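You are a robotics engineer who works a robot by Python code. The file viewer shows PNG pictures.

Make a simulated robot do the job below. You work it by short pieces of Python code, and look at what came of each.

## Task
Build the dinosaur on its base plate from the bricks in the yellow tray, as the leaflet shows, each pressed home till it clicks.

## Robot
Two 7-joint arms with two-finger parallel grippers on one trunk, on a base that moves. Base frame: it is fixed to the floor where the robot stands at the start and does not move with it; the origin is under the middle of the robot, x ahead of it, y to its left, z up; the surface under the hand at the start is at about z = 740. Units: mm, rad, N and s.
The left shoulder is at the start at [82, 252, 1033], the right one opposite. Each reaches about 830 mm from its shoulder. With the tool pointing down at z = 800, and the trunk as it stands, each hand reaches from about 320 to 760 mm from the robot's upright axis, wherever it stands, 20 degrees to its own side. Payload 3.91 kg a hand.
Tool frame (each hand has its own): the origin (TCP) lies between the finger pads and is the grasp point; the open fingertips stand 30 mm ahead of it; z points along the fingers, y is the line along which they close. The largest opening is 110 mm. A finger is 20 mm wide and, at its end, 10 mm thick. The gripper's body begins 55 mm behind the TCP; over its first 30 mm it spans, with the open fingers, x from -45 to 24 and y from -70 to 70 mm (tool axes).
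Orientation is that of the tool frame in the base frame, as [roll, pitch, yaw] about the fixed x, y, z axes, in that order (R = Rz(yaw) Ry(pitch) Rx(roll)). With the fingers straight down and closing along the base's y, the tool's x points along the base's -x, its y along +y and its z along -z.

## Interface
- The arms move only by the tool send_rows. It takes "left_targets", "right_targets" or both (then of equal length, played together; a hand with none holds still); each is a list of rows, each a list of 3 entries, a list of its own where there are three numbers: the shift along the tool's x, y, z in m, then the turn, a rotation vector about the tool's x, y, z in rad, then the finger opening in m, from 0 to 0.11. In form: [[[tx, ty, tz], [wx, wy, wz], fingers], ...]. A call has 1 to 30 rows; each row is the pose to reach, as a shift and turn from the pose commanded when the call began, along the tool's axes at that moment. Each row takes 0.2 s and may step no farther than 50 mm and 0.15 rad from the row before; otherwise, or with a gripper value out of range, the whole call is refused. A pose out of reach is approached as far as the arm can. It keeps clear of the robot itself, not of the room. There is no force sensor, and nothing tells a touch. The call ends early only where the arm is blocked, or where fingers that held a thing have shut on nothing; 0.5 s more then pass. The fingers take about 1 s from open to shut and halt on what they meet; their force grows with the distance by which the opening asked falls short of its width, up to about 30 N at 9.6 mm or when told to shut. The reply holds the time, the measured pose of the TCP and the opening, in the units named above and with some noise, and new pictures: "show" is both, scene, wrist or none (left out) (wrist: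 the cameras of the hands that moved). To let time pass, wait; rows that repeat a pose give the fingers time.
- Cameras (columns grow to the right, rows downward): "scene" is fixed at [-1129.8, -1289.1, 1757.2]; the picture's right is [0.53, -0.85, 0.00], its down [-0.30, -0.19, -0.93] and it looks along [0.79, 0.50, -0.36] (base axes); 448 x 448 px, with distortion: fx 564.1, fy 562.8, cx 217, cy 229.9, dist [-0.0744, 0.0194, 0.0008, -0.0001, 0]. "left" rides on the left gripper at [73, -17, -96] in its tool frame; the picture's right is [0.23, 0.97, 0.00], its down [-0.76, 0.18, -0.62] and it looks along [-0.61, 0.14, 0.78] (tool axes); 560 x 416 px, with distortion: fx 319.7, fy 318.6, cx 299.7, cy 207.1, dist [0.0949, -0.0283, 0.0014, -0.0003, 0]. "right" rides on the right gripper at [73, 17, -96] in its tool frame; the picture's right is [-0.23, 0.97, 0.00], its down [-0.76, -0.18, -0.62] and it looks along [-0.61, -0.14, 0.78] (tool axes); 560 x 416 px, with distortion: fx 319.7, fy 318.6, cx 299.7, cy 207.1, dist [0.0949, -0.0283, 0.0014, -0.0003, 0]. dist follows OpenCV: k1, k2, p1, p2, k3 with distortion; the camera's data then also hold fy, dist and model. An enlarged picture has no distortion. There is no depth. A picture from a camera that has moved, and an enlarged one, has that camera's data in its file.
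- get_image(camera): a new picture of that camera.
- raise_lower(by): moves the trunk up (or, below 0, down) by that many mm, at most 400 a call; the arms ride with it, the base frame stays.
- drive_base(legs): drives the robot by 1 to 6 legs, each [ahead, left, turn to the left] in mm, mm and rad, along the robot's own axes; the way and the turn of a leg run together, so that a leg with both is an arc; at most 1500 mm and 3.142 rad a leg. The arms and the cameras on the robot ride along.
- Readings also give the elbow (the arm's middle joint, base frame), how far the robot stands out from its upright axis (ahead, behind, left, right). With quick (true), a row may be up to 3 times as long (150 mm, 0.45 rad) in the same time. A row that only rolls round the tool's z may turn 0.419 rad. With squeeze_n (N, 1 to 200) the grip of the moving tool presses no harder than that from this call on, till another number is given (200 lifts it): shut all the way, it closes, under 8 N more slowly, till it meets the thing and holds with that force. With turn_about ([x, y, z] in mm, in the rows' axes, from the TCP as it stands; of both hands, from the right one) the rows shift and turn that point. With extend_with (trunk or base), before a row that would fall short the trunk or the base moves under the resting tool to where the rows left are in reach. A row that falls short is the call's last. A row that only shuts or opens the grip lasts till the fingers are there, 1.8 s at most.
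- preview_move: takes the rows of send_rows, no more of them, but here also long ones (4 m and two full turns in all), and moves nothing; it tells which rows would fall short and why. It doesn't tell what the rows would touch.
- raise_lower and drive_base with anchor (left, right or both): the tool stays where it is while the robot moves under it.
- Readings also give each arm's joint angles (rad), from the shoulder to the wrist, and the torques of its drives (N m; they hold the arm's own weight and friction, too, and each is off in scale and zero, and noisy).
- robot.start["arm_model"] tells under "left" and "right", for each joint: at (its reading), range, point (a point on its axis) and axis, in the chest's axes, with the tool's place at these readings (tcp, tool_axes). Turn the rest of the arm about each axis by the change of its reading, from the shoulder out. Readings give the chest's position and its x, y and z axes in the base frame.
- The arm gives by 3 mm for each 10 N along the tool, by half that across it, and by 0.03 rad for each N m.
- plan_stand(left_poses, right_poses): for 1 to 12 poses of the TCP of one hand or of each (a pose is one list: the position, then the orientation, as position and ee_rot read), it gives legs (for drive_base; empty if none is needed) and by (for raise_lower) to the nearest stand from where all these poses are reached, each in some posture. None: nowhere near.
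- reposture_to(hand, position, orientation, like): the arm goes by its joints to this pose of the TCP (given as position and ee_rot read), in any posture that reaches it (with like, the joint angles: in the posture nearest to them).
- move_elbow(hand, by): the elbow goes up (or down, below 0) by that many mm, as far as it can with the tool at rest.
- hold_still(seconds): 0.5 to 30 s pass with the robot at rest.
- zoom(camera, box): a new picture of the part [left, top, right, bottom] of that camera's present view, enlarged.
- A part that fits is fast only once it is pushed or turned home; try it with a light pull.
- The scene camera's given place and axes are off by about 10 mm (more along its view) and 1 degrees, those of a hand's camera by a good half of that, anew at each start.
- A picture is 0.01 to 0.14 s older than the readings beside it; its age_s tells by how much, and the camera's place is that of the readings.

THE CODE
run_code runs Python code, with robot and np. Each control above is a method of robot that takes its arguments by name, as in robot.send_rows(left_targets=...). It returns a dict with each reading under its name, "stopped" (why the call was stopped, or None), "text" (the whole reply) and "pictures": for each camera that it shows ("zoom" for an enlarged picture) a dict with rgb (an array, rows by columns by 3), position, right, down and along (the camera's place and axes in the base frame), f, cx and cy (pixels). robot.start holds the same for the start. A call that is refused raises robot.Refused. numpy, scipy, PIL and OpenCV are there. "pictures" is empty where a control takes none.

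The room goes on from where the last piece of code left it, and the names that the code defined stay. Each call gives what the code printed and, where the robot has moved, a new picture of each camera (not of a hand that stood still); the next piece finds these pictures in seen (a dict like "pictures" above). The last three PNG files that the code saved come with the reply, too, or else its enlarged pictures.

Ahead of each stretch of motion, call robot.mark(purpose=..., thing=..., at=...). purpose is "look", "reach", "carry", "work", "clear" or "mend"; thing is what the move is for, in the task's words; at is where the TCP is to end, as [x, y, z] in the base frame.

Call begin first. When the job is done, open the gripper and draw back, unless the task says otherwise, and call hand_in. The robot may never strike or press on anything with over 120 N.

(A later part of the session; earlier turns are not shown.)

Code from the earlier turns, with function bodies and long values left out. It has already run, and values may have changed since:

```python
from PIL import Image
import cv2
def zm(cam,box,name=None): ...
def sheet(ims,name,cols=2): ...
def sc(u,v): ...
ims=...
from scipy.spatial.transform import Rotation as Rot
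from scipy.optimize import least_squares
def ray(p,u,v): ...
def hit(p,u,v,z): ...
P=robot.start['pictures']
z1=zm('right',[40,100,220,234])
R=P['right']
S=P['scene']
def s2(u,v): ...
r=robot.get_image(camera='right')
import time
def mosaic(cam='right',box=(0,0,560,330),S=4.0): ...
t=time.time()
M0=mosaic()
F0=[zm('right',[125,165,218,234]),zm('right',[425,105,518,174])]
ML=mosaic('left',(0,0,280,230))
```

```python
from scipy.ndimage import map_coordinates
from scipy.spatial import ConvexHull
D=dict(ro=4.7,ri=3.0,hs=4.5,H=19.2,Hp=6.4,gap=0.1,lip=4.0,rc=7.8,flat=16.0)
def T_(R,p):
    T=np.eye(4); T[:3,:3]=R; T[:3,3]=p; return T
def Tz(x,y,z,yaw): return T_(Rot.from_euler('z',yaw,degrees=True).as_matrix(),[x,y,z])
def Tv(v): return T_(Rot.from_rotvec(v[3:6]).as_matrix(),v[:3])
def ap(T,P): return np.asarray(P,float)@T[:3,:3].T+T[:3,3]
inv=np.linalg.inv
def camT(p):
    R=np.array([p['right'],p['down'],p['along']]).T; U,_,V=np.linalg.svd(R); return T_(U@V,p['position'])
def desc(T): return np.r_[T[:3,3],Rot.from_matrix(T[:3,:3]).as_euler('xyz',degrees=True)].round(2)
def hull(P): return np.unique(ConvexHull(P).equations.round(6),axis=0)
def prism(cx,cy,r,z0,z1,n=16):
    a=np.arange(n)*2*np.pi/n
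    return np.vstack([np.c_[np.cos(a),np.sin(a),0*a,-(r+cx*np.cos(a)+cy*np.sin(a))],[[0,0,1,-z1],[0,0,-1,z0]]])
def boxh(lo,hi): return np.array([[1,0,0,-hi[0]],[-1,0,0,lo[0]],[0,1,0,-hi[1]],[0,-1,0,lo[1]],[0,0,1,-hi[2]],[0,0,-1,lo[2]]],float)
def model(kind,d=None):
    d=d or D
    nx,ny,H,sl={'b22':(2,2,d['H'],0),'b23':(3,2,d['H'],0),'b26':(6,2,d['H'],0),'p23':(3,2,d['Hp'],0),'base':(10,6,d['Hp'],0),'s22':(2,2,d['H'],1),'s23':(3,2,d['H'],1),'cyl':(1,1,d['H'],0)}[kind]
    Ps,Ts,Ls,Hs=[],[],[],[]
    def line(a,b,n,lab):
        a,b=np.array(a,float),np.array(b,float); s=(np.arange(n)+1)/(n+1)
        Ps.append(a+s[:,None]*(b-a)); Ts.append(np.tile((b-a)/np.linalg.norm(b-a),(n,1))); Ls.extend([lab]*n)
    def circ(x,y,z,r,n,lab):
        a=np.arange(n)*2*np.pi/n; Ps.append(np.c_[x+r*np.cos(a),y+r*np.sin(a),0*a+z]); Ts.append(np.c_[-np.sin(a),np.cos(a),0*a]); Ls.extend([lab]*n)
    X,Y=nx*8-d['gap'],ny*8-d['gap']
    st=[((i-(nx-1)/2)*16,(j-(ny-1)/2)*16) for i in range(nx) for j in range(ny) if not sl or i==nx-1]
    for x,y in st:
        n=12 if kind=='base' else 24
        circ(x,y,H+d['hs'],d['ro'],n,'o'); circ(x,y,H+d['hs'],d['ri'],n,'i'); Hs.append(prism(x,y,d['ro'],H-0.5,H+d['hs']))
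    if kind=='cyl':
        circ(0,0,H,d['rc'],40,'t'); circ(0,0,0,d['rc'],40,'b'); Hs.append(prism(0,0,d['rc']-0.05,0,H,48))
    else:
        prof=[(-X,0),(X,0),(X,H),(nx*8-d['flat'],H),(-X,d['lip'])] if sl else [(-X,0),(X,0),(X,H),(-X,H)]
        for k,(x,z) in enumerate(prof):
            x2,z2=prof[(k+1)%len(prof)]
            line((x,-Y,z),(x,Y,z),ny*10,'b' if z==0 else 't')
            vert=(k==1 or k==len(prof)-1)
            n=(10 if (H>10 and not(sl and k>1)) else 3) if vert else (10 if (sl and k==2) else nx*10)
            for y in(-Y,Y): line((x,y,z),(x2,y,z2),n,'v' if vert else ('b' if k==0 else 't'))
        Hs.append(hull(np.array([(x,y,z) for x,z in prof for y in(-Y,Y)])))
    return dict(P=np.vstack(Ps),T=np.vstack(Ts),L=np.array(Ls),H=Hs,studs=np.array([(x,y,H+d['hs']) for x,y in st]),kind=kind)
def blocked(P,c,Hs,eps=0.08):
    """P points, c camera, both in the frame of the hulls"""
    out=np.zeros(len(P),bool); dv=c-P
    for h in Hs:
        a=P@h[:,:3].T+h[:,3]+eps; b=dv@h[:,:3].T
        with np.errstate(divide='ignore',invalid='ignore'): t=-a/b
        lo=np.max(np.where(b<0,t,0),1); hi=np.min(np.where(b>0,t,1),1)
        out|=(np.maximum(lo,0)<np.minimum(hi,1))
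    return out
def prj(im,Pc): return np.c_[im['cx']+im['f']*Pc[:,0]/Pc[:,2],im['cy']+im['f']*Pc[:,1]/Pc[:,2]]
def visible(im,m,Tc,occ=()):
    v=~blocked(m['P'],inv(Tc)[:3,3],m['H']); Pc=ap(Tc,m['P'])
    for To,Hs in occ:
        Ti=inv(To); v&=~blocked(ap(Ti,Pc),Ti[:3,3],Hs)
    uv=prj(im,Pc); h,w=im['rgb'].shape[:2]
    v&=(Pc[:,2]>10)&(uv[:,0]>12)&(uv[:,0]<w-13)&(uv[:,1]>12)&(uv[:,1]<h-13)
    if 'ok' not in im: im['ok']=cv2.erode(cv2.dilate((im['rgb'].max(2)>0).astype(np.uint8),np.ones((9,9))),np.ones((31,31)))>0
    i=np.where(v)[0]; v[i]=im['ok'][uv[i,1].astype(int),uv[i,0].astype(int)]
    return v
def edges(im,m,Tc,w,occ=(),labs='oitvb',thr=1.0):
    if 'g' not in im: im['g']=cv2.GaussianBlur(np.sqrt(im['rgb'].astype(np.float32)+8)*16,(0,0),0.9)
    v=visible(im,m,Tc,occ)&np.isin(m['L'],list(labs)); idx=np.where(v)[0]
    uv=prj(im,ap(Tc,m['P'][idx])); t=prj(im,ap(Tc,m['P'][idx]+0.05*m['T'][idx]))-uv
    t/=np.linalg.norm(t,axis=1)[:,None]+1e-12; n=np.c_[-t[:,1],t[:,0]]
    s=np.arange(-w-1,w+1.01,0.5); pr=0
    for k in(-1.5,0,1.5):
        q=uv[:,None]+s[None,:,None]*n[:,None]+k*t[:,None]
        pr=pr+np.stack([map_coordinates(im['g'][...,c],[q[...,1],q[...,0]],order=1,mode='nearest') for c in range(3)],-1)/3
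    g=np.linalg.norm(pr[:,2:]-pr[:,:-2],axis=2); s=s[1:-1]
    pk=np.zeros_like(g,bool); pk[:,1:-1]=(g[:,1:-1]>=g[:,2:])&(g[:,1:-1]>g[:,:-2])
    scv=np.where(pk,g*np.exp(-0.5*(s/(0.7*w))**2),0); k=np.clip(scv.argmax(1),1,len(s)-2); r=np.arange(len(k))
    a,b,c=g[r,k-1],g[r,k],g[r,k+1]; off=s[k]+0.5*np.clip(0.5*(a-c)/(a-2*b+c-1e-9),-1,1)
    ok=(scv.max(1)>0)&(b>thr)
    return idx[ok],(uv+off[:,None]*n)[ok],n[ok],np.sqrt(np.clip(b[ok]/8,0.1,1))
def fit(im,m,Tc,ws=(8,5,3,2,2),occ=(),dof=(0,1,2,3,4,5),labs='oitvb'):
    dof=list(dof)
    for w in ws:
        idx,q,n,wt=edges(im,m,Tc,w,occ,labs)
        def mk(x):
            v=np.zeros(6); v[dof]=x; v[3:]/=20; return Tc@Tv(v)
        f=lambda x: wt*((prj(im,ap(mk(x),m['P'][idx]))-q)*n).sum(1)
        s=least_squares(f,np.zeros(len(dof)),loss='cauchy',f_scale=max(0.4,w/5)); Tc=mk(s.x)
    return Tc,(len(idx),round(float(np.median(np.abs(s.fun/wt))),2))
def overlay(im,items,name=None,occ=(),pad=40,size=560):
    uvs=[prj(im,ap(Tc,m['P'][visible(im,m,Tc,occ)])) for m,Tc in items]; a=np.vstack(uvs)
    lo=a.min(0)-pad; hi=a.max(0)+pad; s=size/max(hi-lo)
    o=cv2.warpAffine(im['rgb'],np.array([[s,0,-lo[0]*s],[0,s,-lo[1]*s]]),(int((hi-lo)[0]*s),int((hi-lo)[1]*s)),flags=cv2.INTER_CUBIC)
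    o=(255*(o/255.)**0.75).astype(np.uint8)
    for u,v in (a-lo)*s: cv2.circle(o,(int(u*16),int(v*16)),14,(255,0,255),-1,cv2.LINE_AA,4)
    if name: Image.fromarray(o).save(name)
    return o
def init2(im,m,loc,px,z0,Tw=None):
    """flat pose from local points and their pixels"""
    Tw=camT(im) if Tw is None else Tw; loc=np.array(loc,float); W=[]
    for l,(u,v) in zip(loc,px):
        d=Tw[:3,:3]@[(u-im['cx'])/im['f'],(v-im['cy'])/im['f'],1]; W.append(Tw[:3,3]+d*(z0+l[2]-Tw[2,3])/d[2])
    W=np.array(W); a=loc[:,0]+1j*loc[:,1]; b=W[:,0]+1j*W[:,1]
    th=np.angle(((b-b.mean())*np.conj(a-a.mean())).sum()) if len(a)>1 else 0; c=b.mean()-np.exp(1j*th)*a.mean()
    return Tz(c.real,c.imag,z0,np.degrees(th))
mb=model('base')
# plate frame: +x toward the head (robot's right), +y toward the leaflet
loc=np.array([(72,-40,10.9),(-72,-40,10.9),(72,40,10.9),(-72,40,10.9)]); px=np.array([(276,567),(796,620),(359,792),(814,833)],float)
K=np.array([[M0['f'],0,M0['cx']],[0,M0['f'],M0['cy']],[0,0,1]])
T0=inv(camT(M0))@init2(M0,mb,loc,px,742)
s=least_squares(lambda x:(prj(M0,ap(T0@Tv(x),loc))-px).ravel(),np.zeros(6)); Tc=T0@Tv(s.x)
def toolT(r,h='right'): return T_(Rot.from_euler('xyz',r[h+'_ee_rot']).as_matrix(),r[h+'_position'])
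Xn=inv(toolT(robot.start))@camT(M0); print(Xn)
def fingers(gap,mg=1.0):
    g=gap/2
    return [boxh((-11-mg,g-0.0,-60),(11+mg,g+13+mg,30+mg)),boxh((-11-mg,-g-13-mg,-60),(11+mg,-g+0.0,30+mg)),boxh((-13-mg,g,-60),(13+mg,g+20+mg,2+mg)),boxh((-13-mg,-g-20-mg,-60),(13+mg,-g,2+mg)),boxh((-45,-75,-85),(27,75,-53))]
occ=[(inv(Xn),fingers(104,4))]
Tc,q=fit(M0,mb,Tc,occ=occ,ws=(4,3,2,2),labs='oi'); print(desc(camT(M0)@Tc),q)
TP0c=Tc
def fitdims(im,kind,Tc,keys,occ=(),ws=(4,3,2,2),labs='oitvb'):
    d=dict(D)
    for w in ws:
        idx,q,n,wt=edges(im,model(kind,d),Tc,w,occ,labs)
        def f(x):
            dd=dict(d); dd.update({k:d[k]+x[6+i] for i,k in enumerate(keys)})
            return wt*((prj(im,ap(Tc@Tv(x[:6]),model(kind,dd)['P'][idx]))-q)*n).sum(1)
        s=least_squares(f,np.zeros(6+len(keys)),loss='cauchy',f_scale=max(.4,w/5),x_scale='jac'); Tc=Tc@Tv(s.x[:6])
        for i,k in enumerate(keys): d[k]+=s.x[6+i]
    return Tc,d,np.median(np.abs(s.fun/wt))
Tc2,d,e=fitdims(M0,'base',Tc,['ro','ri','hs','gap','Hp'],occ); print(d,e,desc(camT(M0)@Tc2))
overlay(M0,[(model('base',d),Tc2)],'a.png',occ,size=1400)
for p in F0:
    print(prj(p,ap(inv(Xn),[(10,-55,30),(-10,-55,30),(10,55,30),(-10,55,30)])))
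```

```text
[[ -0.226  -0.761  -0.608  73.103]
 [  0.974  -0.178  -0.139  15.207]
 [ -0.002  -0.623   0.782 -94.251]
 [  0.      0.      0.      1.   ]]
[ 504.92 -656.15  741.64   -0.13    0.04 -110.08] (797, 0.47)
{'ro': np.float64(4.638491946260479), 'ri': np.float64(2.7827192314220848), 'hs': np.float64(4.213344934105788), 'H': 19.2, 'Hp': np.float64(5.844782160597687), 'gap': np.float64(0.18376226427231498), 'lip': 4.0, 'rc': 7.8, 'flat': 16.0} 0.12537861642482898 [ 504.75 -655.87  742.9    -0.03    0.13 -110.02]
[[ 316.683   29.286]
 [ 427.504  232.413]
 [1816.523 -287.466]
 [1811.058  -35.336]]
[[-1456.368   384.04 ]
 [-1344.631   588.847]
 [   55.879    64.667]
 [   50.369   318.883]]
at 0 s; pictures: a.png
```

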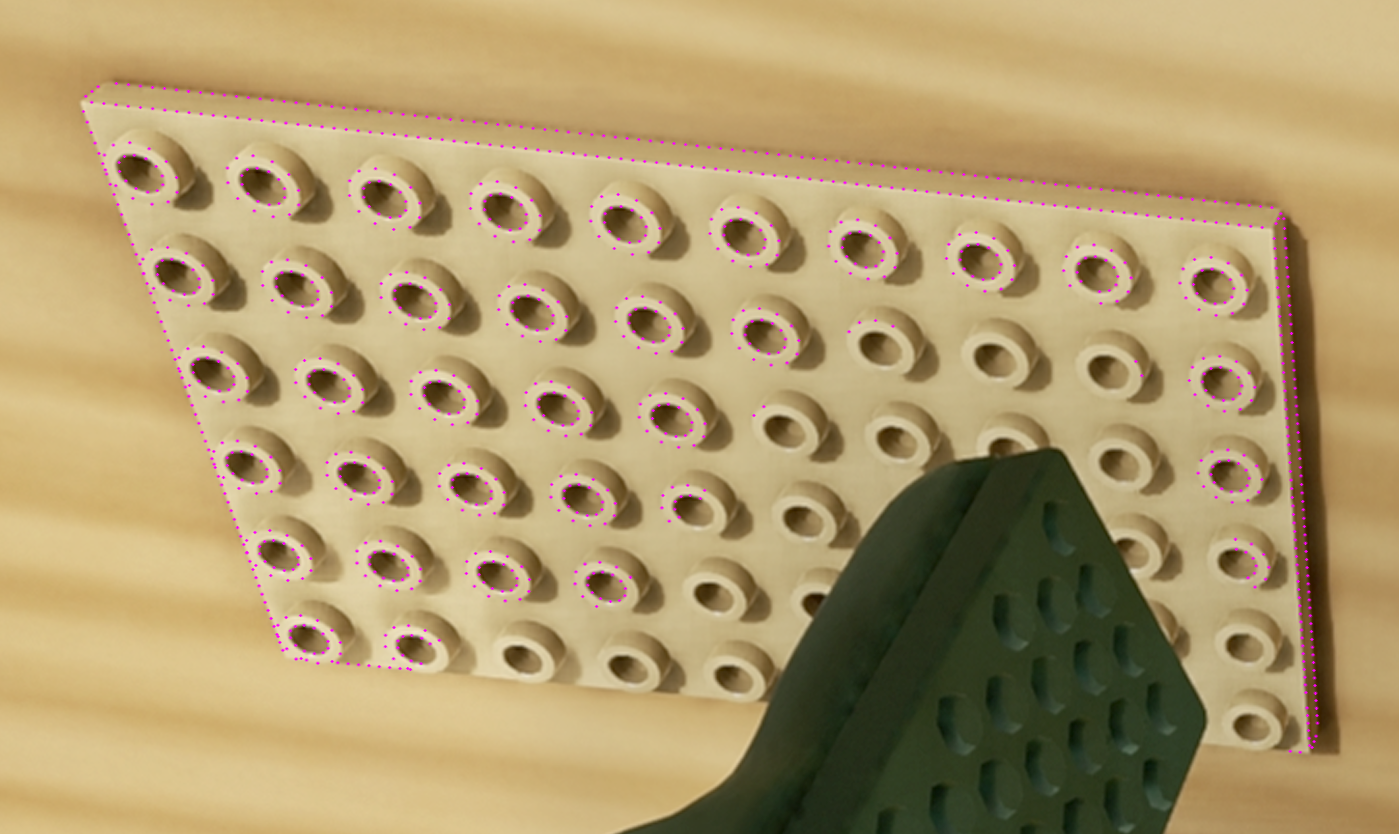

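```python
D.update(ro=4.65,ri=2.8,hs=4.3,Hp=6.0,gap=0.15)
def st(kind): return model(kind)['studs']
print(st('b22'),st('p23'),st('s22'))
out=[]
B={}
def first(n,kind,im,loc,px,keys,occ=()):
    m=model(kind); Tc=inv(camT(im))@init2(im,m,loc,px,745)
    Tc,q=fit(im,m,Tc,ws=(4,3),dof=(0,1,2,5),labs='oi',occ=occ)
    Tc,q=fit(im,m,Tc,ws=(5,3,2),dof=(0,1,2,5),occ=occ)
    T2,d,e=fitdims(im,kind,Tc,keys,occ=occ)
    print(n,desc(camT(im)@Tc),q,desc(camT(im)@T2),{k:round(d[k],2) for k in keys},round(e,2))
    out.append(overlay(im,[(model(kind,d),T2)],size=370,pad=15,occ=occ)); B[n]=dict(kind=kind,T=camT(im)@Tc)
first('g2','b22',M0,st('b22'),[(1280,736),(1333,746),(1265,779),(1317,789)],['H','hs','gap','ro','ri'])
first('red','p23',M0,st('p23'),[(1480,511),(1541,501),(1481,564),(1540,555),(1482,615),(1539,607)],['Hp','hs','gap','ro','ri'])
first('or','s22',M0,st('s22'),[(1086,708),(1136,734)],['lip','flat'])
first('ls','s23',M0,st('s23'),[(1633,894),(1587,916)],['lip'])
first('g1','b22',ML,st('b22'),[(376,347),(424,344),(398,397),(445,393)],['H','hs','gap'])
first('l1','b22',ML,st('b22'),[(686,118),(735,157),(661,163),(709,202)],['H','hs','gap'])
first('l2','b22',ML,st('b22'),[(638,356),(688,356),(652,405),(700,405)],['H','hs','gap'])
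first('lsL','s23',ML,st('s23'),[(220,549),(180,554)],['lip','flat'])
first('gs','s23',ML,[(16,-8,23.5),(-24,-16,4),(-24,16,4)],[(446,540),(353,452),(341,521)],['lip'])
sheet(out,'a.png',3)
```

```text
[[-8.  -8.  23.5]
 [-8.   8.  23.5]
 [ 8.  -8.  23.5]
 [ 8.   8.  23.5]] [[-16.   -8.   10.3]
 [-16.    8.   10.3]
 [  0.   -8.   10.3]
 [  0.    8.   10.3]
 [ 16.   -8.   10.3]
 [ 16.    8.   10.3]] [[ 8.  -8.  23.5]
 [ 8.   8.  23.5]]
g2 [ 564.07 -439.47  745.02    0.      0.    -26.39] (340, 0.23) [ 562.17 -439.29  748.04    0.02   -0.11  -26.41] {'H': np.float64(18.87), 'hs': np.float64(4.29), 'gap': np.float64(0.29), 'ro': np.float64(4.58), 'ri': np.float64(2.8)} 0.17
red [ 517.38 -370.21  746.62   -0.      0.     -4.46] (440, 0.33) [ 516.65 -370.41  748.01    0.13   -0.07   -4.43] {'Hp': np.float64(5.93), 'hs': np.float64(4.49), 'gap': np.float64(0.26), 'ro': np.float64(4.61), 'ri': np.float64(2.9)} 0.25
or [ 530.94 -484.5   745.42    0.      0.    -45.61] (254, 0.3) [ 531.35 -484.73  744.72   -0.03   -0.06  -45.45] {'lip': np.float64(7.08), 'flat': np.float64(16.14)} 0.15
ls [ 656.76 -344.9   747.45    0.      0.   -158.53] (275, 0.42) [ 657.78 -344.6   747.01    0.45    1.04 -158.03] {'lip': np.float64(4.34)} 0.24
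g1 [ 558.14 -276.93  729.      0.      0.     15.65] (341, 0.23) [ 556.45 -275.42  732.59   -0.34    0.65   15.4 ] {'H': np.float64(18.86), 'hs': np.float64(4.27), 'gap': np.float64(0.33)} 0.1
l1 [ 471.34 -182.84  730.59    0.      0.    -27.87] (342, 0.24) [ 470.54 -182.1   733.8    -0.29    0.25  -27.94] {'H': np.float64(18.61), 'hs': np.float64(4.19), 'gap': np.float64(0.23)} 0.13
l2 [ 541.92 -192.85  729.78    0.      0.     13.31] (334, 0.18) [ 541.16 -192.47  731.54   -0.37    0.24   13.2 ] {'H': np.float64(19.09), 'hs': np.float64(4.29), 'gap': np.float64(0.28)} 0.11
lsL [ 660.13 -354.69  729.19    0.      0.   -157.69] (252, 0.3) [ 660.   -354.54  729.67    0.66    0.21 -157.47] {'lip': np.float64(6.67), 'flat': np.float64(15.47)} 0.2
gs [ 594.94 -276.22  760.62    0.      0.    119.93] (113, 0.67) [ 595.06 -276.41  760.32    0.38    0.06  119.82] {'lip': np.float64(4.18)} 0.71
at 0 s; pictures: a.png
```

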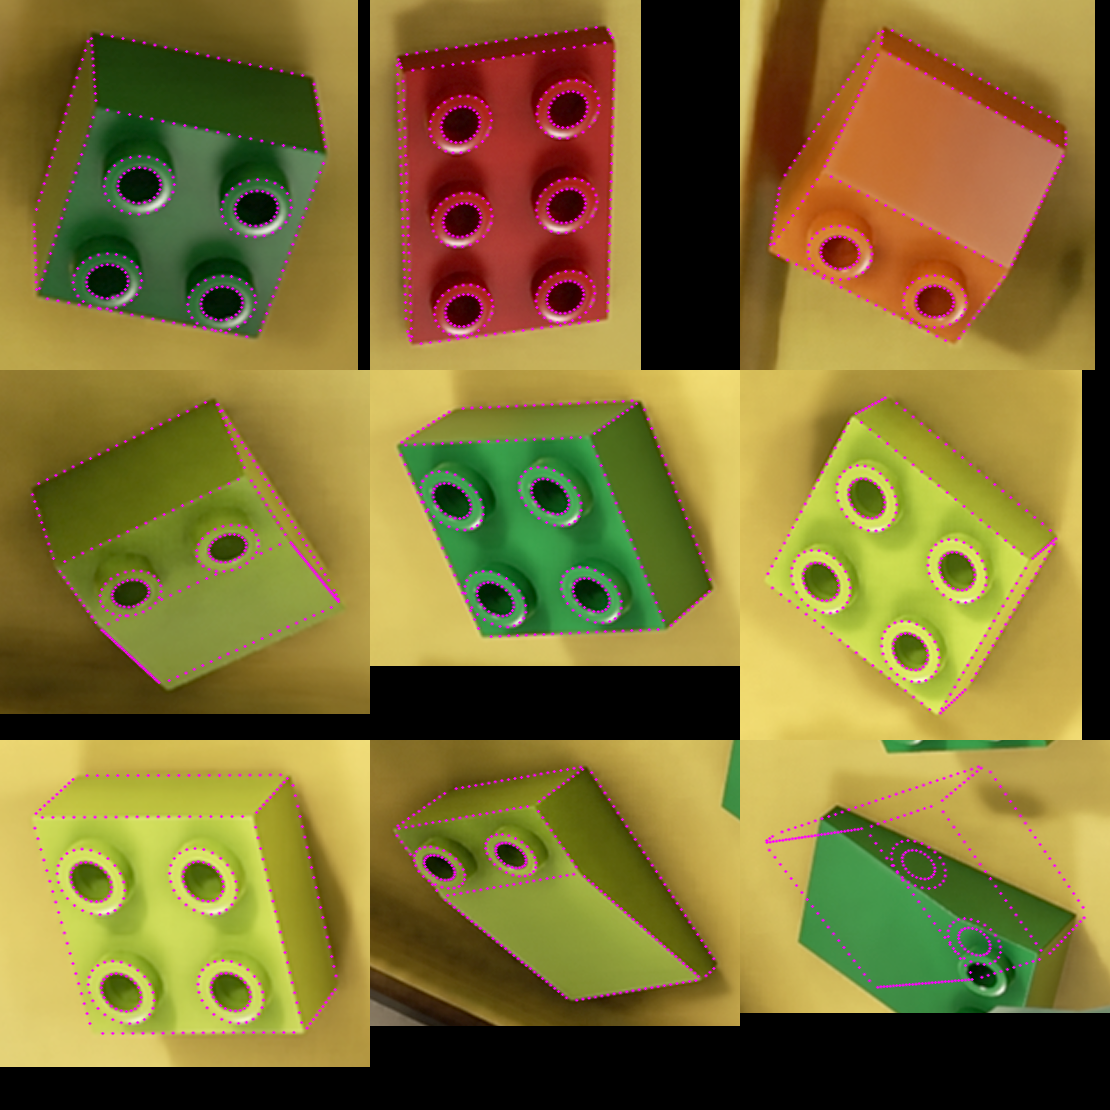

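```python
D.update(lip=7.0,gap=0.2,hs=4.4,Hp=6.2)
out=[]
first('gs','s23',ML,[(16,8,23.5),(-24,16,7),(-24,-16,7)],[(446,540),(353,452),(341,521)],['lip'])
# leaflet
dTL=ray(S,*sc(112,17)); dTR=ray(S,*sc(422,143)); BL=hit(S,*s2(262,134),745); dE=ray(S,*sc(310,385))
u=np.array([-0.342,-0.94,0]); nn=np.array([0.94,-0.342,0])
def f(x):
    w,h,a,b=x; uu=Rot.from_euler('z',b).apply(u); n2=Rot.from_euler('z',b).apply(nn); up=n2*np.sin(a)+np.array([0,0,np.cos(a)])
    c=lambda p,d: np.cross(p-S['position'],d/np.linalg.norm(d))
    pn=np.cross(dTR,dE); pn/=np.linalg.norm(pn)
    return np.r_[c(BL+h*up,dTL),c(BL+h*up+w*uu,dTR),(BL+w*uu-S['position'])@pn]
s=least_squares(f,[400,280,.3,0]); print(BL,s.x,s.fun)
from scipy.interpolate import BSpline
def down(x,y,z,yaw): return T_(Rot.from_euler('xyz',[180,0,yaw],degrees=True).as_matrix(),[x,y,z])
CMD=down(411.7,-433.3,987.7,180); YAW=180.; GAP=110.
def rows_for(poses,gaps,C=None):
    Ci=inv(CMD if C is None else C); o=[]
    for T,g in zip(poses,gaps):
        d=Ci@T; o.append([(d[:3,3]/1000).tolist(),Rot.from_matrix(d[:3,:3]).as_rotvec().tolist(),float(g)/1000])
    return o
for n,p in dict(g2=(564,-439,780,243.6),plB=(505,-656,785,250),plB2=(488,-700,900,250),plA=(488,-700,870,70),g6=(690,-235,778,170),gs=(620,-285,778,83),ls=(657,-345,778,202),l1=(472,-180,778,242),g3=(335,-370,778,250),orA=(531,-484,778,134.5)).items():
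    r=robot.preview_move(right_targets=rows_for([down(*p)],[50])); print(n,r['text'])
```

```text
gs [ 623.77 -291.94  728.3     0.      0.     72.9 ] (245, 0.32) [ 623.5  -292.08  728.64   -0.05    0.8    72.6 ] {'lip': np.float64(6.78)} 0.18
[ 754.492 -285.388  745.   ] [417.655 300.621   0.518  -0.062] [ 0.063 -0.008  0.16  -0.079  0.012 -0.186 -0.201]
g2 every row is in reach
plB every row is in reach
plB2 every row is in reach
plA every row is in reach
g6 right hand would fall short: row 1 (row 1: joint 2 at its end (1 is at the shoulder); short by 61.0 mm and 0.017 rad; another posture of the arm reaches the last pose; with extend_with the robot looks for a place from which the rows are in reach)
gs every row is in reach
ls every row is in reach
l1 every row is in reach
g3 every row is in reach
orA every row is in reach
at 0 s; pictures: scene
```

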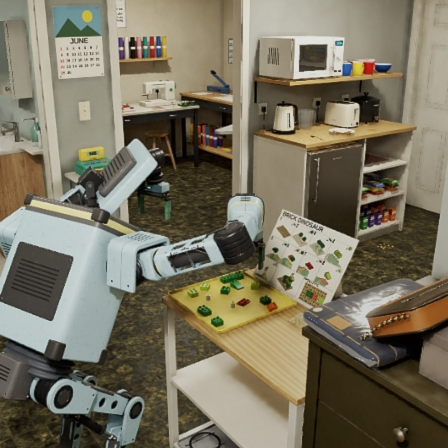

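```python
seq=[(564,-439,780,243.6),(530,-550,850,250),(505,-656,785,250),(520,-500,860,220),(560,-270,780,195),(520,-500,860,220),(488,-700,785,250),(560,-450,860,210),(680,-235,820,170),(680,-235,778,170)]
r=robot.preview_move(right_targets=rows_for([down(*p) for p in seq],[50]*len(seq))); print({k:v for k,v in r.items() if k!='pictures'})
P_=lambda x,y,z,w:[x,y,z,np.pi,0,np.radians((w+180)%360-180)]
r=robot.plan_stand(right_poses=[P_(*p) for p in [(690,-235,778,170),(488,-700,900,250),(488,-700,780,250),(472,-180,778,242),(620,-285,778,73)]]); print(r['text'])
AM=robot.start['arm_model']['right']
def fk(q,r):
    T=T_(np.array(AM['tool_axes']).T,AM['tcp']); 
    for i in range(6,-1,-1):
        a=np.array(AM['axis'][i]); a/=np.linalg.norm(a); p=np.array(AM['point'][i]); Rm=Rot.from_rotvec(a*(q[i]-AM['at'][i])).as_matrix(); T=T_(Rm,p-Rm@p)@T
    return T_(np.array(r['chest axes']).T,r['chest position'])@T
print(desc(fk(robot.start['right_joint angles'],robot.start)))
pts=np.array(AM['point']); print(np.linalg.norm(pts[3]-pts[1]),np.linalg.norm(pts[5]-pts[3]),np.linalg.norm(pts[5]-AM['tcp']))
sheet([zm('scene',[0,120,300,420])['rgb'],zm('scene',[217,262,247,292])['rgb']],'a.png')
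```

```text
{'stopped': None, 'text': 'right hand would fall short: row 9, 10 (row 9: joint 2 at its end (1 is at the shoulder); short by 47.0 mm and 0.122 rad; another posture of the arm reaches the last pose; with extend_with the robot looks for a place from which the rows are in reach)', 'right hand would fall short': 'row 9, 10 (row 9: joint 2 at its end (1 is at the shoulder); short by 47.0 mm and 0.122 rad; another posture of the arm reaches the last pose; with extend_with the robot looks for a place from which the rows are in reach)'}
legs: [[75.0, -75.0, 0.0]]
by: -100.0
[ 411.49 -433.1   987.49 -179.94    0.1  -179.92]
334.15556257527726 308.66591972551817 190.06972404883427
at 0 s; pictures: scene, a.png
```

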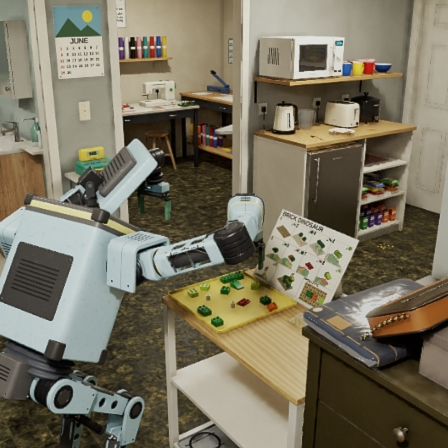

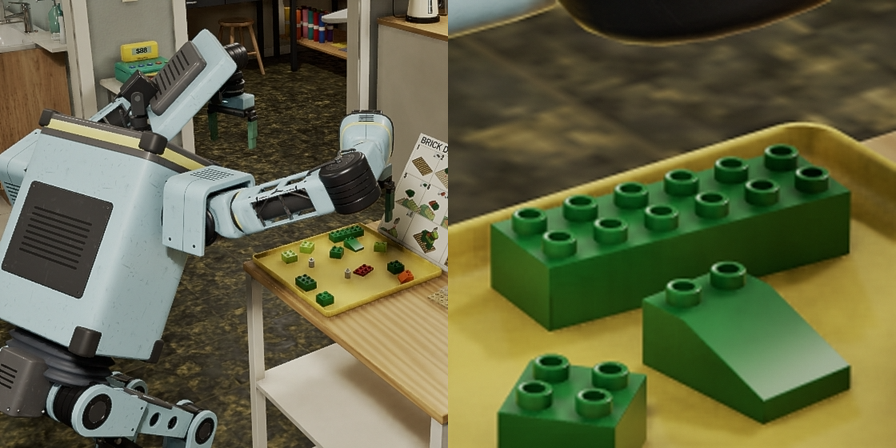

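```python
q0=np.array(robot.start['right_joint angles']); rg=np.array(AM['range'])
def elbow(q,r):
    p0=np.array(AM['point'][3],float)
    for i in range(2,-1,-1):
        a=np.array(AM['axis'][i]); p=np.array(AM['point'][i]); p0=Rot.from_rotvec(a*(q[i]-AM['at'][i])).apply(p0-p)+p
    return np.array(r['chest axes']).T@p0+r['chest position']
def ik(T,q,ez):
    def f(q):
        d=inv(T)@fk(q,robot.start); return np.r_[d[:3,3],200*Rot.from_matrix(d[:3,:3]).as_rotvec(),0.05*(elbow(q,robot.start)[2]-ez)]
    s=least_squares(f,q,bounds=(rg[:,0],rg[:,1])); return s.x,np.abs(s.fun[:6]).max()
qs=np.array([2.3,0.9,-1.4,1.3,1.6,-1.6,-0.6])
for ez in (1060,1110):
    q1,e=ik(down(555,-440,880,243.6),qs,ez); print(q1,e,elbow(q1,robot.start))
    for t in np.linspace(0,1,7): print('  ',desc(fk(q0+(q1-q0)*t,robot.start)),elbow(q0+(q1-q0)*t,robot.start))
for n,p in dict(plB=(505,-656,785,250),plB2=(488,-700,900,250),plA=(488,-700,870,70),g6=(680,-235,778,170),gs=(620,-285,778,73),l1=(472,-180,778,242),g3=(335,-370,778,250)).items():
    print(n,*ik(down(*p),qs,1040))
```

```text
[ 2.331  1.088 -1.701  1.492  1.647 -1.596 -0.71 ] 3.410605131648481e-13 [ 260.599 -532.126 1060.   ]
   [ 411.49 -433.1   987.49 -179.94    0.1  -179.92] [ 128.394 -555.703 1162.684]
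   [ 405.31 -488.15  961.95  174.3     2.67 -178.85] [  97.546 -574.297 1116.837]
   [ 412.19 -509.64  920.29  168.77    5.01 -173.07] [  96.439 -583.329 1066.132]
   [ 437.18 -500.72  879.84  165.69    7.56 -162.63] [ 123.084 -582.604 1025.832]
   [ 474.76 -474.08  855.21  166.82    9.26 -148.27] [ 168.495 -572.821 1008.248]
   [ 516.14 -447.95  853.89  172.32    7.56 -131.77] [ 219.185 -555.39  1019.819]
   [ 555.  -440.   880.  -180.     0.  -116.4] [ 260.599 -532.126 1060.   ]
[ 2.656  1.025 -2.184  1.492  1.836 -1.415 -0.741] 1.4210854715202004e-13 [ 260.402 -522.925 1110.   ]
   [ 411.49 -433.1   987.49 -179.94    0.1  -179.92] [ 128.394 -555.703 1162.684]
   [ 403.25 -484.97  952.01  171.26    2.47 -179.68] [  94.202 -575.661 1111.961]
   [ 414.03 -493.29  900.91  163.07    5.39 -173.54] [  97.537 -584.048 1057.029]
   [ 444.91 -467.32  857.4   158.94    9.14 -162.02] [ 133.425 -580.946 1019.562]
   [ 484.35 -431.03  835.84  161.21   11.73 -146.42] [ 186.187 -567.975 1014.801]
   [ 522.7  -414.19  840.91  169.4     9.44 -129.56] [ 235.021 -547.724 1047.17 ]
   [ 555.  -440.   880.   180.     0.  -116.4] [ 260.402 -522.925 1110.   ]
plB [ 2.301  1.224 -2.007  1.014  1.776 -1.338 -1.466] 1.1368683772161603e-13
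plB2 [ 2.157  1.231 -1.323  0.848  1.407 -1.75  -1.62 ] 2.1600499167107046e-12
plA [ 2.202  1.25  -1.527  0.867  1.528 -1.64   1.536] 3.979039320256561e-13
g6 [ 2.22   0.375 -1.976  0.904  1.858 -1.307  0.654] 6.821210263296962e-13
gs [ 2.218  0.67  -1.873  1.316  1.683 -1.323  2.492] 2.2737367544323206e-13
l1 [ 2.217  0.736 -1.842  1.979  1.514 -1.34   0.162] 1.1937117960769683e-12
g3 [ 2.887  1.526 -2.566  2.405  1.388 -1.367 -0.339] 0.014187740857664721
at 0 s; pictures: none, as the robot has not moved
```

```python
robot.mark(purpose='reach',thing='green 2x2 brick (hind leg)',at=[564,-439,779])
r=robot.reposture_to(hand='right',position=[560,-440,880],orientation=[np.pi,0,np.radians(243.6-360)],like=[2.331,1.088,-1.701,1.492,1.647,-1.596,-0.71])
print(r['text']); LAST=r
CMD=down(560,-440,880,243.6); YAW=243.6
M1=mosaic(); M1['r']=r; M0['r']=robot.start
Image.fromarray(M1['rgb']).save('a.png')
print(inv(toolT(r))@camT(M1), M1['spread'])
```

```text
clock: 4.5
left_position: [429.7, -38.3, 1085.0]
left_ee_rot: [-3.141, 0.001, 3.14]
left_finger_gap: 109.9
left_joint angles: [2.442, 0.035, -1.15, 1.478, 1.836, -2.009, 1.562]
left_joint torques: [17.31, 1.62, 6.79, -1.59, 0.07, 0.13, 0.05]
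left_elbow: [397.0, 236.0, 1140.3]
right_position: [559.8, -439.9, 880.0]
right_ee_rot: [3.139, 0.004, -2.033]
right_finger_gap: 109.9
right_joint angles: [2.33, 1.072, -1.702, 1.468, 1.653, -1.595, -0.717]
right_joint torques: [22.72, -2.35, 9.24, -1.15, 0.01, -0.21, 0.01]
right_elbow: [267.9, -528.4, 1060.5]
trunk travel left (down, up): [-294.0, 220.0]
robot x, y, heading: [1.4, -0.4, 0.004]
stands out: [628.0, 316.0, 319.0, 595.0]
chest position: [65.2, 1.0, 1044.3]
chest axes: [[0.8297, 0.0, -0.5582], [0.0, 1.0, -0.0001], [0.5582, 0.0001, 0.8297]]
[[ -0.227  -0.763  -0.606  73.923]
 [  0.974  -0.179  -0.141  16.856]
 [ -0.001  -0.622   0.783 -95.153]
 [  0.      0.      0.      1.   ]] [0. 0. 0.]
at 4 s; pictures: scene, right
```

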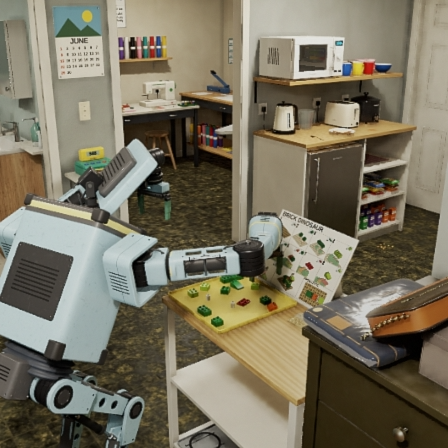

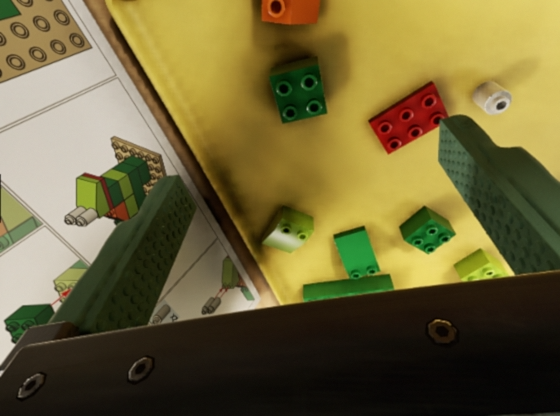

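```python
B['red']['T']=Tz(517,-370.3,746,-4.45)
for n,p in dict(g1=(558,-267,745,15),l1=(474,-175,745,-28),l2=(543,-184,745,13),gs=(621,-283,745,72.5)).items(): B[n]['T']=Tz(*p)
B.pop('lsL',None)
occ=[(inv(Xn),fingers(104,3))]
OBS=[]
out=[]
for n in ['g2','red','ls','gs','g1']:
    m=model(B[n]['kind']); Tc=inv(camT(M1))@B[n]['T']
    out.append(overlay(M1,[(m,Tc)],size=370,occ=occ))
sheet(out,'b.png',3)
Image.fromarray(M1['rgb'][:,900:]).save('c.png')
```

```text
at 4 s; pictures: b.png, c.png
```

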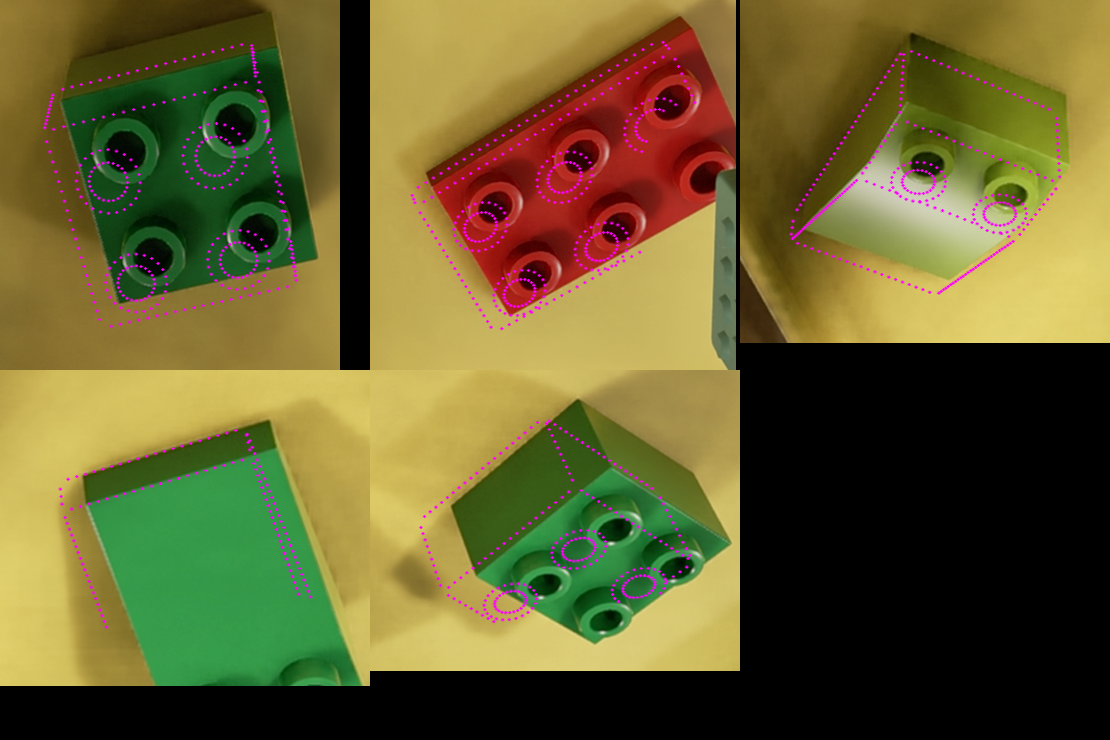

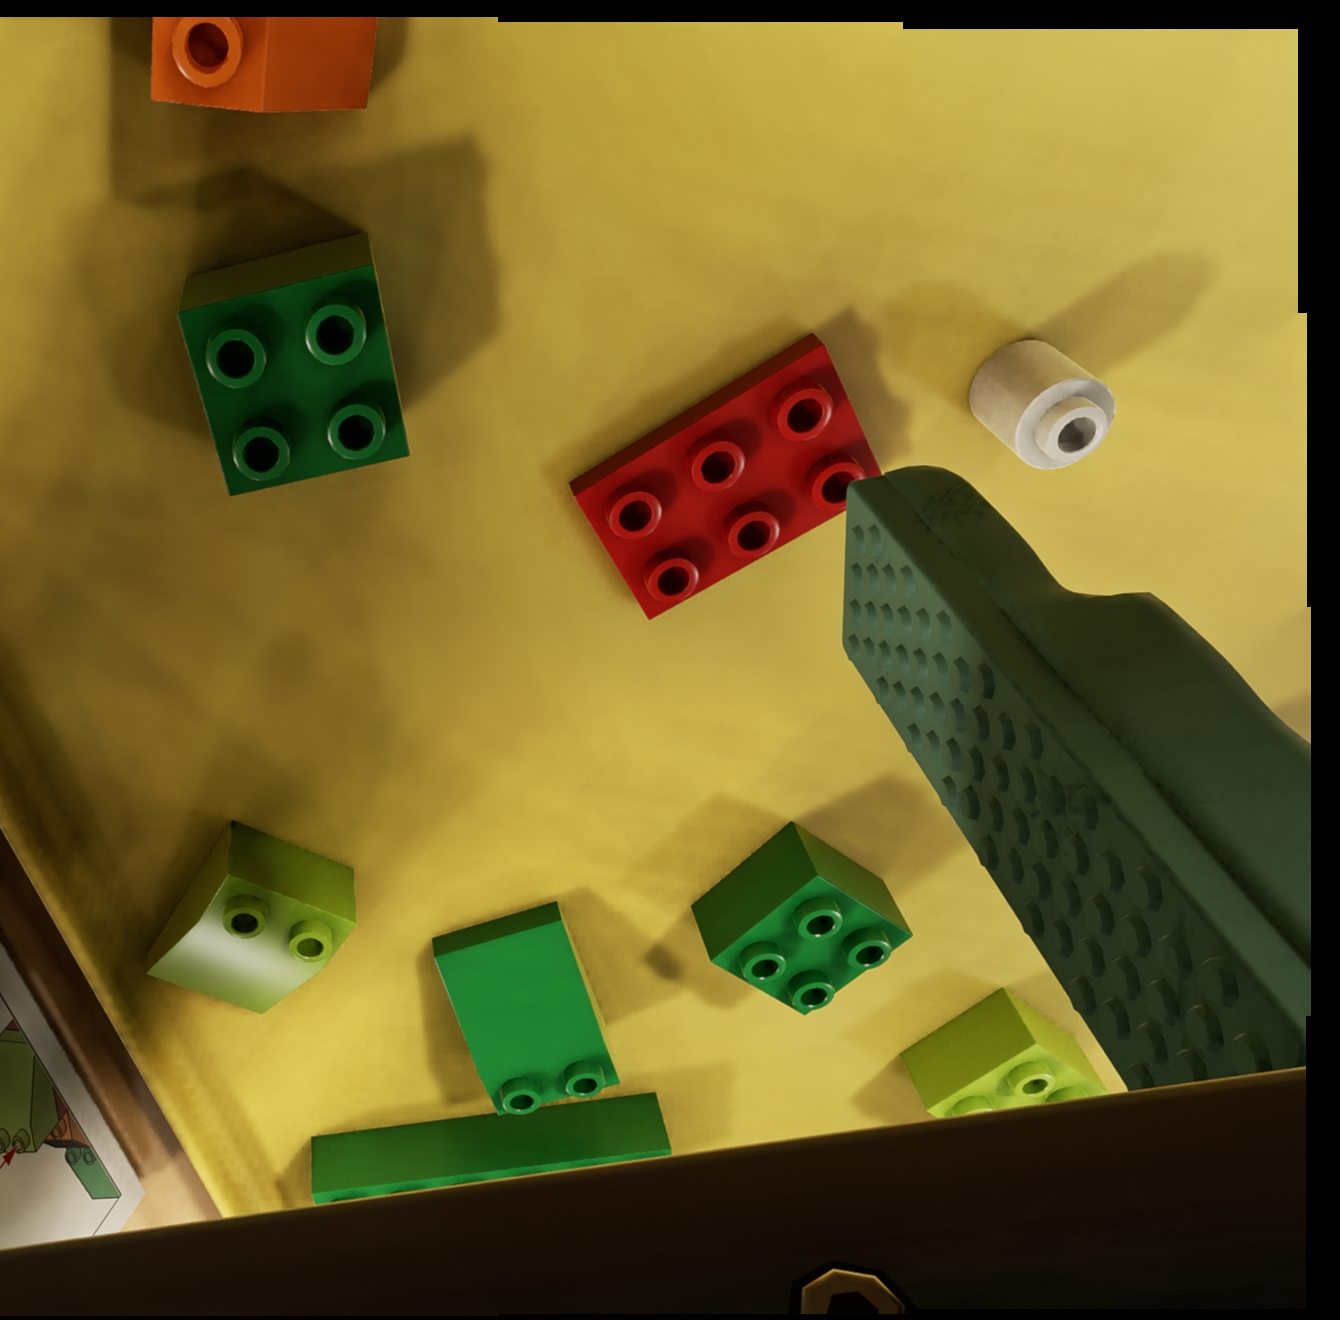

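```python
_vis=visible
def visible(im,m,Tc,occ=()):
    v=_vis(im,m,Tc,occ); Pc=ap(Tc,m['P']); u=1198.8+1278.8*Pc[:,0]/Pc[:,2]; w=828.4+1278.8*Pc[:,1]/Pc[:,2]
    return v&(w<1312-(u-415)*245/1790-14)
def fingers(gap,mg=0.7):
    g=gap/2
    return [boxh((-10.3-mg,g-mg*.6,-70),(10.3+mg,g+12.5+mg,30+mg)),boxh((-10.3-mg,-g-12.5-mg,-70),(10.3+mg,-g+mg*.6,30+mg)),boxh((-12-mg,g+2,-70),(12+mg,g+20+mg,2+mg)),boxh((-12-mg,-g-20-mg,-70),(12+mg,-g-2,2+mg))]
def coarse(im,m,Tc,occ=(),rng=45,step=2,labs='oitvb'):
    if 'gx' not in im:
        g=cv2.GaussianBlur(np.sqrt(im['rgb'].astype(np.float32)+8)*16,(0,0),2.0); im['gx']=cv2.Sobel(g,-1,1,0)/8; im['gy']=cv2.Sobel(g,-1,0,1)/8
    idx=np.where(visible(im,m,Tc,occ)&np.isin(m['L'],list(labs)))[0]; idx=idx[::max(1,len(idx)//300)]
    Pc=ap(Tc,m['P'][idx]); uv=prj(im,Pc); t=prj(im,ap(Tc,m['P'][idx]+0.05*m['T'][idx]))-uv; t/=np.linalg.norm(t,axis=1)[:,None]
    sh=np.array([(a,b) for a in np.arange(-rng,rng+1,step) for b in np.arange(-rng,rng+1,step)])
    q=np.round(uv[None]+sh[:,None]).astype(int); h,w=im['rgb'].shape[:2]; x=q[...,0].clip(0,w-1); y=q[...,1].clip(0,h-1)
    g=np.linalg.norm(im['gx'][y,x]*-t[None,:,1,None]+im['gy'][y,x]*t[None,:,0,None],axis=2)
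    b=sh[np.sqrt(g).sum(1).argmax()]; T=Tc.copy(); T[:2,3]+=b*Pc[:,2].mean()/im['f']; return T
VIEWS=[]
def addview(im):
    VIEWS.append(dict(T=toolT(im['r']),C=camT(im))); im['vi']=len(VIEWS)-1
def addobs(im,n,Tc,occ=()):
    idx,q,nr,wt=edges(im,model(B[n]['kind']),Tc,2,occ)
    OBS.append(dict(vi=im['vi'],n=n,idx=idx,q=q,nr=nr,wt=wt,im={k:im[k] for k in('f','cx','cy')},Tc=Tc))
B['plate']=dict(kind='base',T=Tz(504.8,-655.9,742.5,-110.03))
B['w1']=dict(kind='cyl',T=init2(M0,model('cyl'),[(0,0,23.6)],[(1577,393)],746))
addview(M0); addview(M1); OBS=[]; out=[]
occ=[(inv(Xn),fingers(110,3.5))]
for im,ns in((M0,['plate','g2','red','or','ls','w1']),(M1,['g2','red','ls','gs','g1','w1'])):
    for n in ns:
        m=model(B[n]['kind']); Tc=inv(camT(im))@B[n]['T']; Tc=coarse(im,m,Tc,occ,rng=8 if im is M0 else 44)
        Tc,q=fit(im,m,Tc,occ=occ,dof=(0,1,2) if n[0]=='w' else (0,1,2,5),ws=(6,4,3))
        if n[0]!='w': Tc,q=fit(im,m,Tc,occ=occ,ws=(3,2,2))
        print(n,desc(camT(im)@Tc),q); addobs(im,n,Tc,occ); out.append(overlay(im,[(m,Tc)],size=300,occ=occ,pad=12))
sheet(out,'a.png',4)
FING=[(F0[0],(10,-55,30),(316,56)),(F0[0],(-10,-55,30),(425,258)),(F0[1],(10,55,30),(100,85)),(F0[1],(-10,55,30),(92,338))]
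X=Xn.copy(); ZF=744.
def bundle(usecam=False,keys=('gap','hs','ro','ri','H','Hp','lip','rc'),sp=0.5,sr=0.002,commit=True,wf=1/4):
    global X,ZF
    ns=sorted({o['n'] for o in OBS}); nv=len(VIEWS); nk=len(keys)
    def unpack(x):
        Xx=X@Tv(x[:6]*[1,1,1,.01,.01,.01]); zf=ZF+x[6]; d=dict(D); d.update({k:D[k]+x[8+i] for i,k in enumerate(keys)})
        To={}
        for i,n in enumerate(ns):
            p=desc(B[n]['T']); e=x[8+nk+3*i:][:3]; To[n]=Tz(p[0]+e[0],p[1]+e[1],p[2]+x[7] if n.startswith('plate') else zf,p[5]+e[2])
        pv=x[8+nk+3*len(ns):].reshape(nv,6)
        return Xx,zf,d,To,pv
    def f(x):
        Xx,zf,d,To,pv=unpack(x); key=tuple(d.values())
        if key not in cache: cache[key]={k:model(k,d)['P'] for k in {B[n]['kind'] for n in ns}}
        Ps=cache[key]; res=[]
        Ci=[inv((v['C']@inv(Xn) if usecam else v['T'])@Tv(p*[sp,sp,sp,sr,sr,sr])@Xx) for v,p in zip(VIEWS,pv)]
        for o in OBS:
            e=o['wt']*((prj(o['im'],ap(Ci[o['vi']]@To[o['n']],Ps[B[o['n']]['kind']][o['idx']]))-o['q'])*o['nr']).sum(1)
            res.append(np.sign(e)*np.sqrt(2*0.25*(np.sqrt(1+(e/0.5)**2)-1)))
        for p,l,uv in FING: res.append((prj(p,ap(inv(Xx),[l]))[0]-uv)*wf)
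        res.append(pv.ravel()); res.append(1e-3*x)
        return np.concatenate(res)
    cache={}
    s=least_squares(f,np.zeros(8+nk+3*len(ns)+6*nv),x_scale='jac',max_nfev=40); Xx,zf,d,To,pv=unpack(s.x)
    print('cost',s.cost,'X',Xx[:3,3],np.degrees(Rot.from_matrix(Xx[:3,:3]@Xn[:3,:3].T).as_rotvec()),'zf',zf,{k:round(float(d[k]),2) for k in keys}); print(pv*[sp,sp,sp,sr*1e3,sr*1e3,sr*1e3])
    print('fing',np.array([prj(p,ap(inv(Xx),[l]))[0]-uv for p,l,uv in FING]).ravel())
    for n in ns: print(n,desc(To[n]))
    if commit:
        X,ZF=Xx,zf; D.update(d)
        for n in ns: B[n]['T']=To[n]
t=time.time(); bundle(True,commit=False); bundle(False); print(time.time()-t)
```

```text
plate [ 504.91 -656.16  742.01   -0.07    0.01 -110.07] (1253, 0.18)
g2 [ 563.77 -439.46  745.63    0.12   -0.48  -26.41] (340, 0.18)
red [ 517.54 -370.19  746.22   -0.     -0.44   -4.49] (438, 0.3)
or [ 531.05 -484.65  745.3     0.02   -0.46  -45.53] (270, 0.18)
ls [ 657.31 -344.36  746.92   -0.14    0.51 -157.47] (290, 0.31)
w1 [ 468.82 -352.42  746.03    0.      0.      0.  ] (109, 0.35)
g2 [ 558.81 -441.52  746.96    0.12   -0.26  -26.42] (342, 0.36)
red [ 512.76 -372.3   747.15    0.48    0.53   -4.29] (335, 0.36)
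ls [ 653.64 -345.72  746.08    0.14    0.42 -157.29] (290, 0.25)
gs [ 616.4  -282.35  745.75    0.38   -0.58   73.02] (270, 0.21)
g1 [ 550.75 -268.3   746.33    0.44   -0.05   15.75] (324, 0.18)
w1 [ 464.65 -356.43  749.53    0.      0.      0.  ] (84, 0.35)
cost 296.5981538071958 X [ 72.757  14.125 -89.719] [ 0.077 -0.028  0.158] zf 744.0271201734505 {'gap': 0.3, 'hs': 4.28, 'ro': 4.64, 'ri': 2.85, 'H': 18.78, 'Hp': 5.99, 'lip': 6.82, 'rc': 7.82}
[[ 1.036 -0.359 -0.095  0.275  0.76  -0.368]
 [-0.788 -0.768  0.107  0.26  -0.529  1.344]]
fing [-0.306 -0.991  4.985  2.894  0.93  -4.18   0.045  2.896]
g1 [ 553.8  -270.34  744.03    0.      0.     15.45]
g2 [ 561.12 -441.77  744.03    0.      0.    -26.57]
gs [ 618.63 -285.08  744.03    0.      0.     72.64]
ls [ 655.28 -347.47  744.03    0.      0.   -157.44]
or [ 528.47 -486.41  744.03    0.      0.    -45.55]
plate [ 503.39 -658.17  738.77    0.      0.   -110.17]
red [ 515.79 -372.89  744.03    0.      0.     -4.56]
w1 [ 467.38 -355.13  744.03    0.      0.     -0.24]
cost 292.9556149008199 X [ 72.482  14.06  -89.849] [0.086 0.074 0.05 ] zf 743.6420579532248 {'gap': 0.29, 'hs': 4.28, 'ro': 4.64, 'ri': 2.85, 'H': 18.79, 'Hp': 5.99, 'lip': 6.82, 'rc': 7.83}
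[[ 0.145 -0.051  0.1    0.2   -0.833 -0.971]
 [-0.697 -0.095 -0.298  0.748 -0.243  1.527]]
fing [-1.814 -3.29   3.115  1.259  0.309 -3.943 -0.902  3.429]
g1 [ 554.48 -269.55  743.64    0.      0.     15.59]
g2 [ 562.25 -441.06  743.64    0.      0.    -26.43]
gs [ 619.37 -284.14  743.64    0.      0.     72.78]
ls [ 656.17 -346.49  743.64    0.      0.   -157.29]
or [ 529.7  -485.81  743.64    0.      0.    -45.41]
plate [ 504.94 -657.6   738.59    0.      0.   -110.02]
red [ 516.72 -372.25  743.64    0.      0.     -4.42]
w1 [ 468.25 -354.61  743.64    0.      0.     -0.25]
9.228901147842407
at 4 s; pictures: a.png
```

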